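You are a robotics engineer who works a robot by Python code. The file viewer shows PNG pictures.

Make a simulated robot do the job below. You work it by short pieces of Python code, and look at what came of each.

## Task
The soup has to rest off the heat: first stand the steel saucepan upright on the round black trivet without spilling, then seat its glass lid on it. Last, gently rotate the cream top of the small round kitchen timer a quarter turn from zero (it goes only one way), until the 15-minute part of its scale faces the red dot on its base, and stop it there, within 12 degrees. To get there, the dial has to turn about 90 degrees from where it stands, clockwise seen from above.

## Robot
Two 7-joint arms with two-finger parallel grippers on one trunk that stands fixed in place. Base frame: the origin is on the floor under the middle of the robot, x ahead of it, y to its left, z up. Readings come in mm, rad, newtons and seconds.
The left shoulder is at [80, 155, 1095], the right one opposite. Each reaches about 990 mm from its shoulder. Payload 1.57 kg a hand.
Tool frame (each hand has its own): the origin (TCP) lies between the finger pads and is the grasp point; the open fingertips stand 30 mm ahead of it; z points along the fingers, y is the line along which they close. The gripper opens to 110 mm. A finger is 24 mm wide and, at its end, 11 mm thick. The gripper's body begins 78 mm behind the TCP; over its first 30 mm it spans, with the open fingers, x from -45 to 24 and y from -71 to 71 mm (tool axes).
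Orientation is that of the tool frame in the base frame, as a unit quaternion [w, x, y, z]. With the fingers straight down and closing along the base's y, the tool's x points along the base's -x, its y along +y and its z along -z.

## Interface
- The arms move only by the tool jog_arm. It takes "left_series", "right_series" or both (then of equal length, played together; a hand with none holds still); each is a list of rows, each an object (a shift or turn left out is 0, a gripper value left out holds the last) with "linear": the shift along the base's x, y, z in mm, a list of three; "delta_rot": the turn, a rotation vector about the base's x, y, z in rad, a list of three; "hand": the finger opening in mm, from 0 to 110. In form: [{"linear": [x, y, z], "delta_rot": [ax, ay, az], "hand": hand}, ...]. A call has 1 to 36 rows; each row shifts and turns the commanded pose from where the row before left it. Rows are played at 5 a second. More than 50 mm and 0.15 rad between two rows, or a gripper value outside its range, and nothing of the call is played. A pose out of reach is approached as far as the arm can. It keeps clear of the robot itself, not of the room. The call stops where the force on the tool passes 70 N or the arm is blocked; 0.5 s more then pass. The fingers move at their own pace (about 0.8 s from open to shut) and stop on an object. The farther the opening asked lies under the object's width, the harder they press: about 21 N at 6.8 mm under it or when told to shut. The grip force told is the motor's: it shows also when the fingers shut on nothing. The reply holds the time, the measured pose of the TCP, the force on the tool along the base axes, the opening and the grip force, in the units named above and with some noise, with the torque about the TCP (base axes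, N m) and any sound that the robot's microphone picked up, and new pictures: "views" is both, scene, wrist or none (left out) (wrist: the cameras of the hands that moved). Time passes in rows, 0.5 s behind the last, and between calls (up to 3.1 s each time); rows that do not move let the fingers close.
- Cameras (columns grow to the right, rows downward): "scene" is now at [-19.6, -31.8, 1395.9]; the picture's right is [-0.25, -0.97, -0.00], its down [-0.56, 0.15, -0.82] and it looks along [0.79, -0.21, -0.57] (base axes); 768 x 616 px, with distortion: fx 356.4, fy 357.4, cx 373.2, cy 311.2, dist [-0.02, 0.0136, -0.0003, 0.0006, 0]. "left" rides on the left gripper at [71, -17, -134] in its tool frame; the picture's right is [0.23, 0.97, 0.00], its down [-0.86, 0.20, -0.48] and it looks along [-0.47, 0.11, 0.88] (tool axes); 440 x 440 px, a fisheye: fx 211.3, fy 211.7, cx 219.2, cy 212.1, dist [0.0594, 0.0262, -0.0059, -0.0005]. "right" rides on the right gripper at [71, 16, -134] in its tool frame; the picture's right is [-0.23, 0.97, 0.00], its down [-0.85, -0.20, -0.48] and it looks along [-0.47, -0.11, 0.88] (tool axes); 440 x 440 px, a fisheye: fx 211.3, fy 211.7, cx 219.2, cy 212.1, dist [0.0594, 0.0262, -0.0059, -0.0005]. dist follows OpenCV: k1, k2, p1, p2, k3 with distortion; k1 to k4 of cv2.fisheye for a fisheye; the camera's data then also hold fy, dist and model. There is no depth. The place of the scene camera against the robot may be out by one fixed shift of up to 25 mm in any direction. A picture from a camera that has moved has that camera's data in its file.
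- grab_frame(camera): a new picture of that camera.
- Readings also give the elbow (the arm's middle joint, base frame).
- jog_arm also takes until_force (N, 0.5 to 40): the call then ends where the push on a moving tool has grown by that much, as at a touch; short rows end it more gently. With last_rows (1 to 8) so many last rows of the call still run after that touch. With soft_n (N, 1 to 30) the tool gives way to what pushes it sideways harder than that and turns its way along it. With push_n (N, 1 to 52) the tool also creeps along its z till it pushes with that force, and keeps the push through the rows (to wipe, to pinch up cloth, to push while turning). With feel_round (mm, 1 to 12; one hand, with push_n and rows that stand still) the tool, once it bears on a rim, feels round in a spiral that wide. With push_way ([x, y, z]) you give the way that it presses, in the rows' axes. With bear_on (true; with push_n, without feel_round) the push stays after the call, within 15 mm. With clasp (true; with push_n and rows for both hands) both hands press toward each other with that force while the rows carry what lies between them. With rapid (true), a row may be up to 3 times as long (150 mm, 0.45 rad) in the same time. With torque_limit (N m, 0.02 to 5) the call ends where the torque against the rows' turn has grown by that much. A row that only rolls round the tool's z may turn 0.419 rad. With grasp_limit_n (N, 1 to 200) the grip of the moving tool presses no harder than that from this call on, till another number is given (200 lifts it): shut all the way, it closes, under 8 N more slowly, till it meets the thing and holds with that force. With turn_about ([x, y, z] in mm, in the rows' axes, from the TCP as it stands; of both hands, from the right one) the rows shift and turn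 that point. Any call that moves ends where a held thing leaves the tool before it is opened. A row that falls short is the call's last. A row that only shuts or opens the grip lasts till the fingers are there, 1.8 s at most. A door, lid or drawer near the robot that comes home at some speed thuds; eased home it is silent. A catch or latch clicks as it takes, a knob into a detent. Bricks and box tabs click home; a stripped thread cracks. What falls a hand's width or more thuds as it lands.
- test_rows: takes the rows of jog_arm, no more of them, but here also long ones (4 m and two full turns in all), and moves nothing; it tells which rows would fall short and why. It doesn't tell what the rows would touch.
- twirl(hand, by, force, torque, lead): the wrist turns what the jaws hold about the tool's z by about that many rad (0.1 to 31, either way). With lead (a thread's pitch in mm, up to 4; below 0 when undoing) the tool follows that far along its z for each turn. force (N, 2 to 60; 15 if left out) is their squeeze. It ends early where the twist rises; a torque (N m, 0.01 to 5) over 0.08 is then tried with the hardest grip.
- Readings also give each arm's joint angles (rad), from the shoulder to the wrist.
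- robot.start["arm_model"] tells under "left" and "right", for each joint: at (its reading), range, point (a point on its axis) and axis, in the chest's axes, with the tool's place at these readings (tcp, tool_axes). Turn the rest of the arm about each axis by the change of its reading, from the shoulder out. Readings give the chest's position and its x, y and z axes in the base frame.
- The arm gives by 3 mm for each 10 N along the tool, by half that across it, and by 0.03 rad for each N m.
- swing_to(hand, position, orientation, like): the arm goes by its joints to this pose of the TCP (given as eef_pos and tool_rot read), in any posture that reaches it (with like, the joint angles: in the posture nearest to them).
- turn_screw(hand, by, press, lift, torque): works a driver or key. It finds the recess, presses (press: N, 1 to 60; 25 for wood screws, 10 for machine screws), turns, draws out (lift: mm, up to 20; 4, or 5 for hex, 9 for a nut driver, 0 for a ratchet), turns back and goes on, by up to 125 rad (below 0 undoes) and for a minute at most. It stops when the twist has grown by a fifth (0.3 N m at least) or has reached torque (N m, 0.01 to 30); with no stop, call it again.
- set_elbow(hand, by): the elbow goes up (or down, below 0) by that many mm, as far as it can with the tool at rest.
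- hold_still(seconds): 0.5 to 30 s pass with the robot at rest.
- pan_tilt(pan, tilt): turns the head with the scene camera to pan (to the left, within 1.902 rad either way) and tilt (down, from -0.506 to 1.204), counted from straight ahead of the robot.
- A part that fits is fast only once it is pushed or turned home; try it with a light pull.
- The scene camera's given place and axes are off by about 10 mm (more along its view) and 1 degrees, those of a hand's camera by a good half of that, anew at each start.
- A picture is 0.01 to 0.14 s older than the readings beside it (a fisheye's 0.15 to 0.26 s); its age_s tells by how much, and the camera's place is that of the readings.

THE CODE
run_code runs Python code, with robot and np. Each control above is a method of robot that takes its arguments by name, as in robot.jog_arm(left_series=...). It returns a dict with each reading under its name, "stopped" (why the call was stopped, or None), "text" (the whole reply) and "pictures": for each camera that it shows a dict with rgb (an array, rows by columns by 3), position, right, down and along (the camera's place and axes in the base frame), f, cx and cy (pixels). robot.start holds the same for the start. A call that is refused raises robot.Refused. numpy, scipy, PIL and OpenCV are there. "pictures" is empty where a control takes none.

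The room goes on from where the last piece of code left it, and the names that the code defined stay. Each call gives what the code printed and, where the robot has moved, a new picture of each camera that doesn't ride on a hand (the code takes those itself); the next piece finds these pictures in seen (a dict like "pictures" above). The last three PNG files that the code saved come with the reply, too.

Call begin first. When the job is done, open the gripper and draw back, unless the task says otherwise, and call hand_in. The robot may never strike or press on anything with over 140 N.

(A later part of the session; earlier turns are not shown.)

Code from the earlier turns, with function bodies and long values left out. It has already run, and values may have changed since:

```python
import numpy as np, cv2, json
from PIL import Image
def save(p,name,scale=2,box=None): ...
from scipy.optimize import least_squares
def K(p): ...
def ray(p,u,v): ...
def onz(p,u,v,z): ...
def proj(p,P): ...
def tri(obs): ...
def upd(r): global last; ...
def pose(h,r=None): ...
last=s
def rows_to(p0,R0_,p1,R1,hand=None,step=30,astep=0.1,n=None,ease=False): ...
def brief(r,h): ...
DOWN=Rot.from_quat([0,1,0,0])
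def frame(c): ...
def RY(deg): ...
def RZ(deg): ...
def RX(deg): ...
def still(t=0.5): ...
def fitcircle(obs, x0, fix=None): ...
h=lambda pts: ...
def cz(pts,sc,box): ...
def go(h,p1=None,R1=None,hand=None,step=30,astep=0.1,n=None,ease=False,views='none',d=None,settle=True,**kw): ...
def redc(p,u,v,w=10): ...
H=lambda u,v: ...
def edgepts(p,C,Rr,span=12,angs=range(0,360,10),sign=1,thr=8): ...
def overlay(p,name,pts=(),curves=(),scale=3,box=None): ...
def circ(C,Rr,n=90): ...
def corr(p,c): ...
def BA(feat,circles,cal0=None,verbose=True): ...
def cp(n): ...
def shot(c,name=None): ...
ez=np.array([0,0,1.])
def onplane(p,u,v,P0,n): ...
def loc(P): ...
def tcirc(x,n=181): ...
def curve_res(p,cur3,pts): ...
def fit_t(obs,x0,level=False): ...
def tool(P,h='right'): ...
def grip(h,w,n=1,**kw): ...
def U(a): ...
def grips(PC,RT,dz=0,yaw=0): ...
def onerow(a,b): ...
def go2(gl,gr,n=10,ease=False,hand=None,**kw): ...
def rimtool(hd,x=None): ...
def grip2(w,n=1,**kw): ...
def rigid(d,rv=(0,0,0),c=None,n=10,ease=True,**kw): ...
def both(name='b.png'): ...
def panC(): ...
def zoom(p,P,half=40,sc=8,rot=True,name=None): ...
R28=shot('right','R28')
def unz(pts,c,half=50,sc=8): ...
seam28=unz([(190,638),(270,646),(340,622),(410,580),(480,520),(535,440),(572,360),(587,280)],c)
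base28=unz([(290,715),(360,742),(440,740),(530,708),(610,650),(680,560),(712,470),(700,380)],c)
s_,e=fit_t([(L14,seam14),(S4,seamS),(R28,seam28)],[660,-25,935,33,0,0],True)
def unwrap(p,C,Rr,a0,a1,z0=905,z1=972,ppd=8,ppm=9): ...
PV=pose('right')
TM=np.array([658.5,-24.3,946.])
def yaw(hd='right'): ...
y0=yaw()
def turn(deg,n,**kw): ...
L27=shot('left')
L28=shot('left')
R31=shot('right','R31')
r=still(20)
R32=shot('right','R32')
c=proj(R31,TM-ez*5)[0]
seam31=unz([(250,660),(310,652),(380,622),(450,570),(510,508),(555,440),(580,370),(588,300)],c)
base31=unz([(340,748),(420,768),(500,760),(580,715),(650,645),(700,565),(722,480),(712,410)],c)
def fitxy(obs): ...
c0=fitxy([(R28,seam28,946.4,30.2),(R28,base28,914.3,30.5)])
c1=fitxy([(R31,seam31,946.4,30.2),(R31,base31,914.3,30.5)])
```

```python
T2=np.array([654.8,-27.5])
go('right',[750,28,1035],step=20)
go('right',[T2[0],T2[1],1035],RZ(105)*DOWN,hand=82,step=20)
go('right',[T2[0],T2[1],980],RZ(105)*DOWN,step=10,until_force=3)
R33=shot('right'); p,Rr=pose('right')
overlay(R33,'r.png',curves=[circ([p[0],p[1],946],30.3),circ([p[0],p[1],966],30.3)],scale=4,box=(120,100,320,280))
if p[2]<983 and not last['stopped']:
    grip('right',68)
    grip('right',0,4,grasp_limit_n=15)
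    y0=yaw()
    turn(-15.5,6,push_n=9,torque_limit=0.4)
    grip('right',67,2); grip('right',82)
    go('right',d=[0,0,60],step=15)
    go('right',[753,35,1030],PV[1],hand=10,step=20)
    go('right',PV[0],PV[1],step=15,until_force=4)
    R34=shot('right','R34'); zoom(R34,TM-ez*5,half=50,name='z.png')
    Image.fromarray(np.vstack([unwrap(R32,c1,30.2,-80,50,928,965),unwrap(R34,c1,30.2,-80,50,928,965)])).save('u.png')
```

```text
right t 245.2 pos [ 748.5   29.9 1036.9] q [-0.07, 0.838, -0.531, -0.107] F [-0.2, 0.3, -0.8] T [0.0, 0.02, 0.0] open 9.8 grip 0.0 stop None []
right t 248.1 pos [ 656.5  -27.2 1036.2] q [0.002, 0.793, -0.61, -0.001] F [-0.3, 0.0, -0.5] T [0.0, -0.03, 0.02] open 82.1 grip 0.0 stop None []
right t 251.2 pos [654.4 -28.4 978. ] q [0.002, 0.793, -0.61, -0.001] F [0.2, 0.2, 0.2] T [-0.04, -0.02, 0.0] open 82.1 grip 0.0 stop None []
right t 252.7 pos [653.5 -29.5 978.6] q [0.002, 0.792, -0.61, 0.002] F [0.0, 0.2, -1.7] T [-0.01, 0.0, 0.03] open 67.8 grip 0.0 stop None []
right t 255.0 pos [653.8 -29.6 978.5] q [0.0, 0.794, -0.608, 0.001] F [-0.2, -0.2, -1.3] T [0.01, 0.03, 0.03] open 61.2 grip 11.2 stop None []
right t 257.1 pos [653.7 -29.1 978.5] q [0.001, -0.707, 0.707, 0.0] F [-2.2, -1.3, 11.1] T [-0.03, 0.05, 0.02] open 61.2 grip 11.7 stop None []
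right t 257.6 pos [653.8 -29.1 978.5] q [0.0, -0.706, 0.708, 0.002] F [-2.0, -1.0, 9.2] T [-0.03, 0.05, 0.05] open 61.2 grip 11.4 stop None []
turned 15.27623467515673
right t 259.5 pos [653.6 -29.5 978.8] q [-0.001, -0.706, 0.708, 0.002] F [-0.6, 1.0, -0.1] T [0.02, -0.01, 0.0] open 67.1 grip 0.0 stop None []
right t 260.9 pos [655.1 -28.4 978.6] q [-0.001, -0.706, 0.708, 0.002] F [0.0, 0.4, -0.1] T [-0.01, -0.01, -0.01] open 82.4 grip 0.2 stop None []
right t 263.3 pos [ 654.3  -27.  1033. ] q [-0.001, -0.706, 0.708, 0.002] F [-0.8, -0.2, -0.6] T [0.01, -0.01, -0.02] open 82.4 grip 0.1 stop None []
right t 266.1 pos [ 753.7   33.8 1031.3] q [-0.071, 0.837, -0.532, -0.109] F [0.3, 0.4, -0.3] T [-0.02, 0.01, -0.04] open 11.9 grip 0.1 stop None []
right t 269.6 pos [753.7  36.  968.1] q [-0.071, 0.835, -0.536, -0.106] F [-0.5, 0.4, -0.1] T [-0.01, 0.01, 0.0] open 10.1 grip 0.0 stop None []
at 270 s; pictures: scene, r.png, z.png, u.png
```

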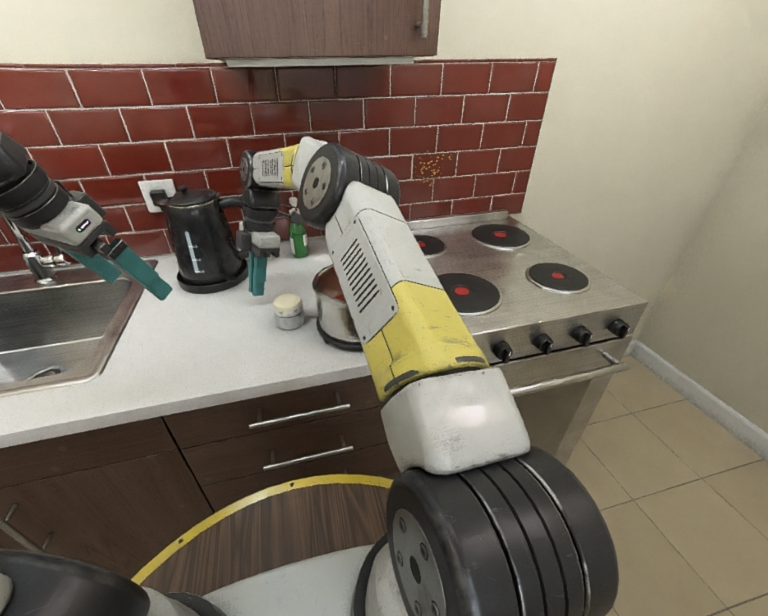

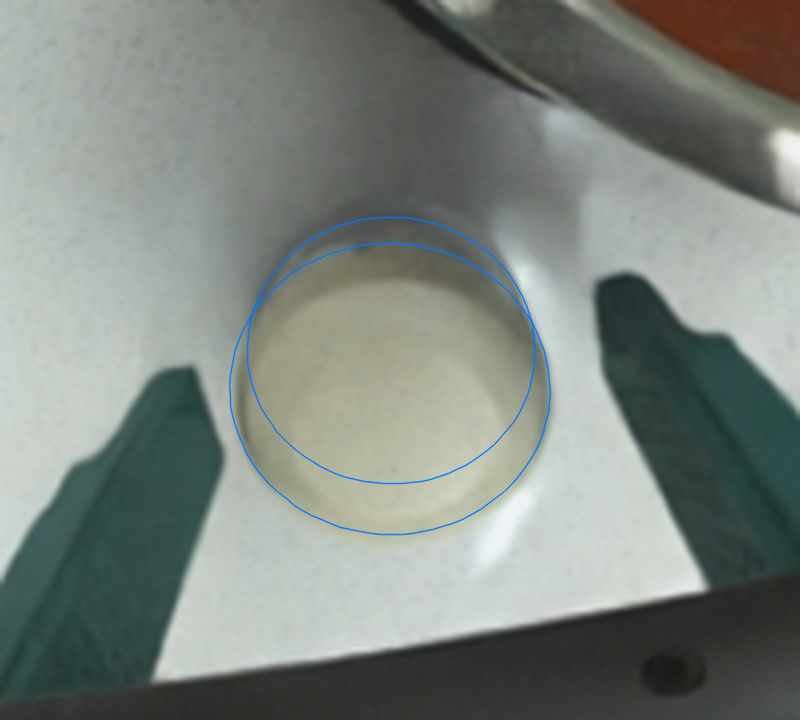

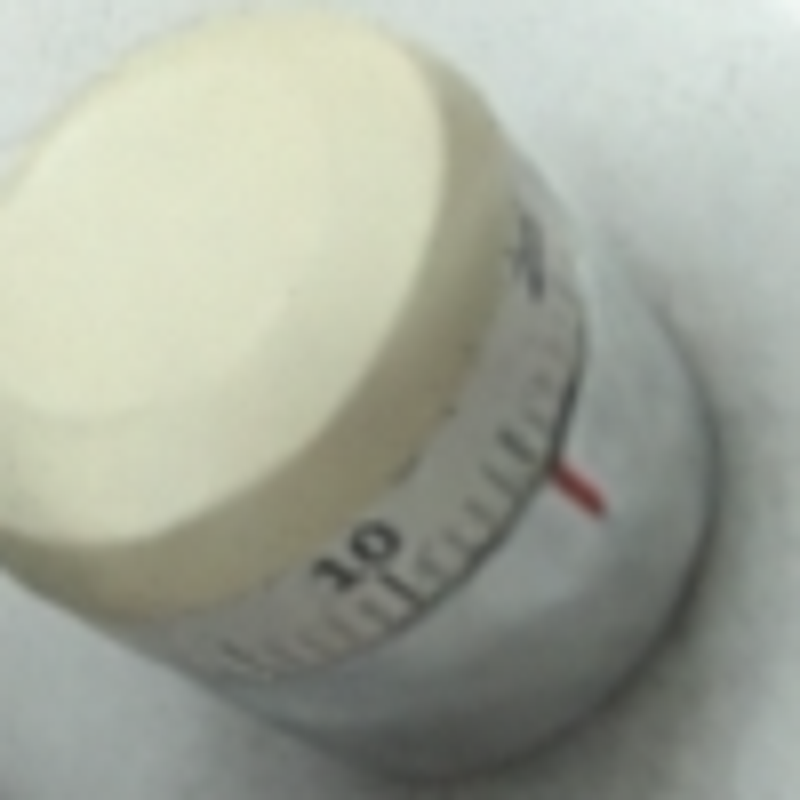

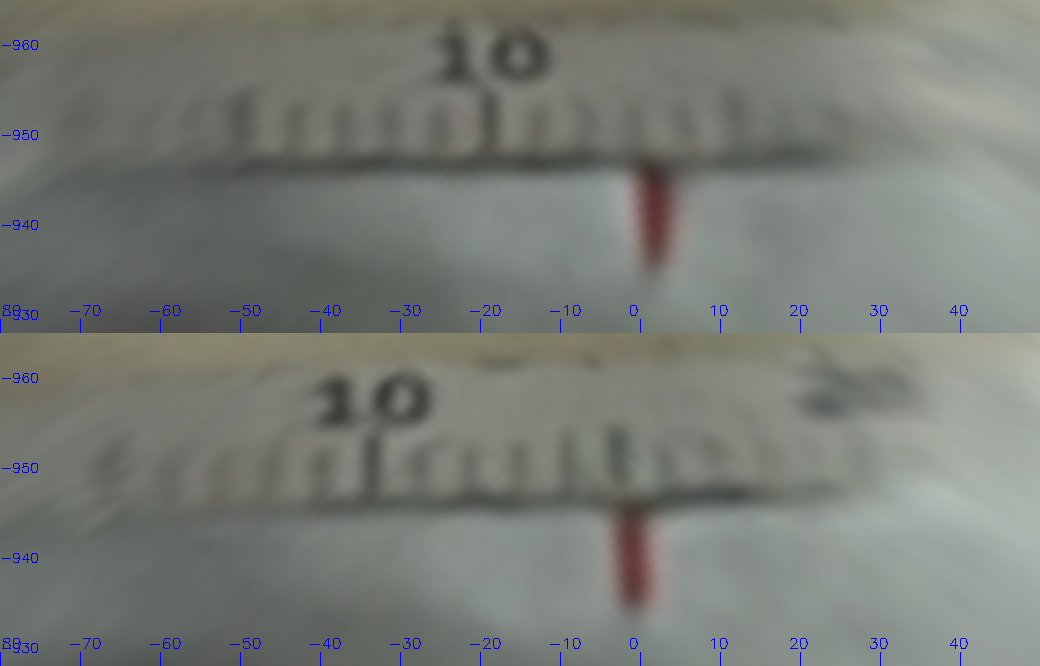

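```python
go('right',[745,25,1045],step=25,settle=False)
go('right',[630,-10,1150],RZ(70)*RY(-8)*DOWN,step=30,astep=0.13,settle=False)
go('right',[470,-330,1210],RZ(10)*DOWN,hand=110,step=40,astep=0.13)
S5=shot('scene'); R35=shot('right')
save(S5,'s.png',4,(160,150,500,370))
```

```text
right t 270.9 pos [ 745.9   25.4 1045.5] q [-0.071, 0.835, -0.536, -0.106] F [0.4, 0.0, -0.3] T [0.02, 0.04, -0.02] open 10.1 grip 0.1 stop None []
right t 272.7 pos [ 627.6   -9.8 1148. ] q [0.06, -0.574, 0.816, 0.041] F [-0.9, -1.2, -0.2] T [0.03, -0.02, 0.02] open 10.1 grip 0.1 stop None []
right t 275.6 pos [ 467.9 -330.5 1207.6] q [-0.003, -0.088, 0.996, 0.0] F [0.1, -0.3, 0.8] T [-0.02, 0.0, 0.0] open 109.9 grip 0.1 stop None []
at 276 s; pictures: scene, s.png
```

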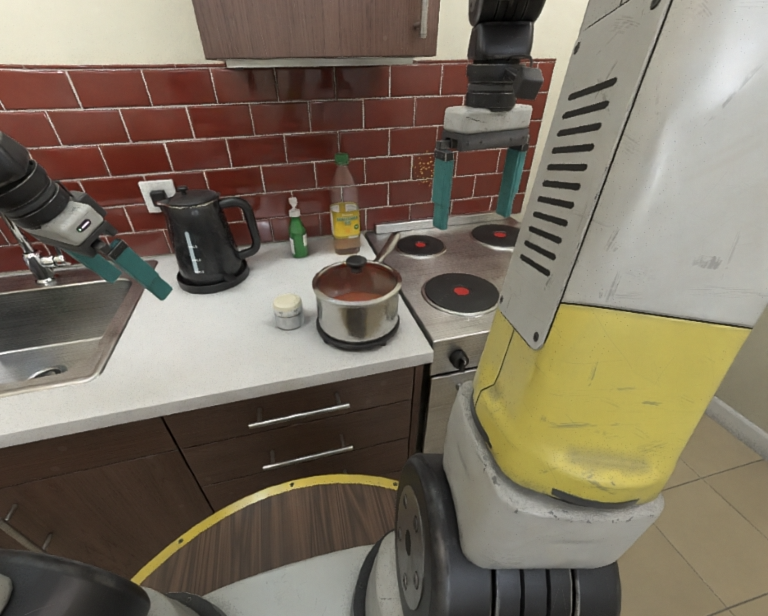

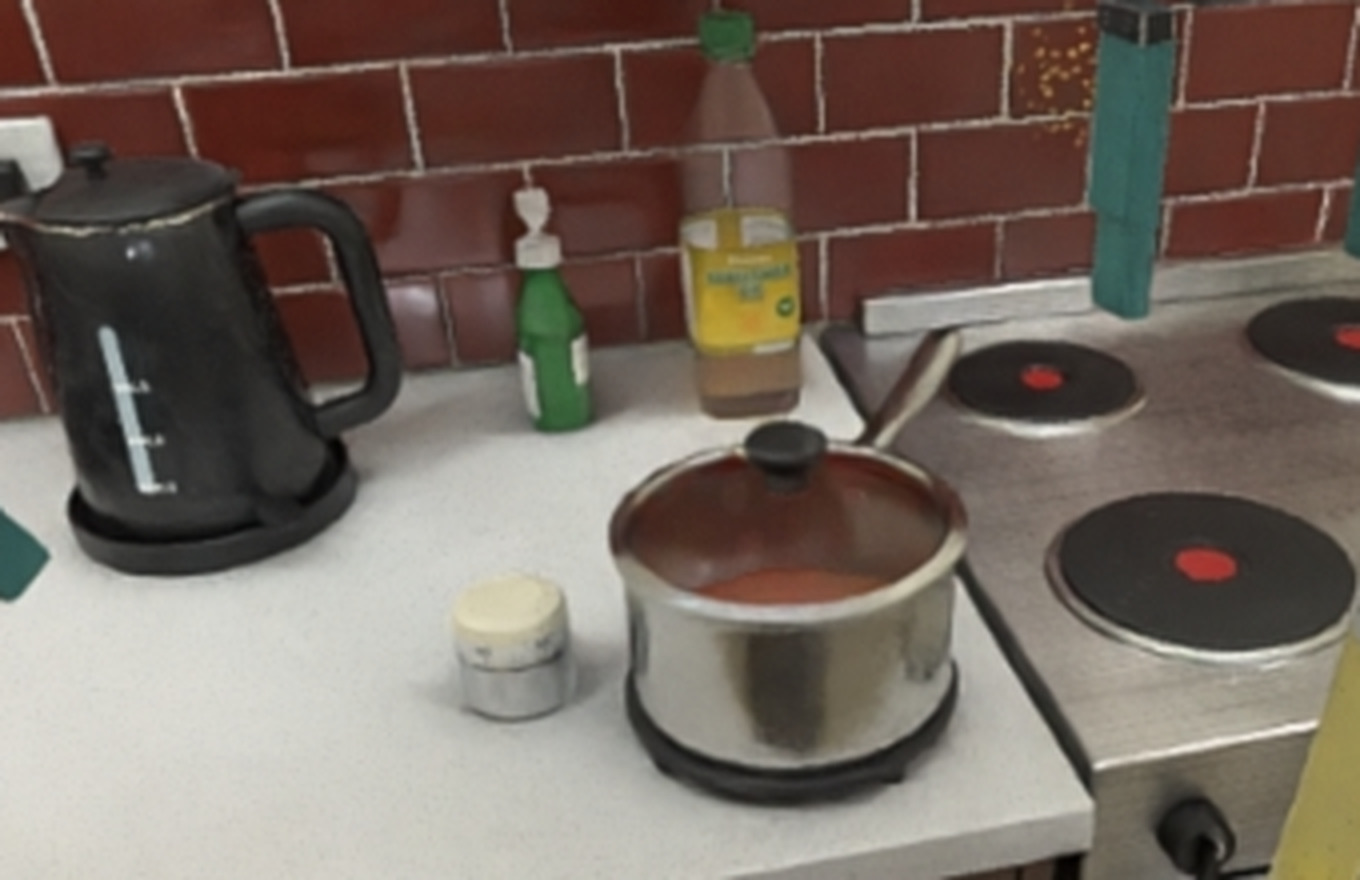

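Request:
hand_in()

```text
Handed in.
```

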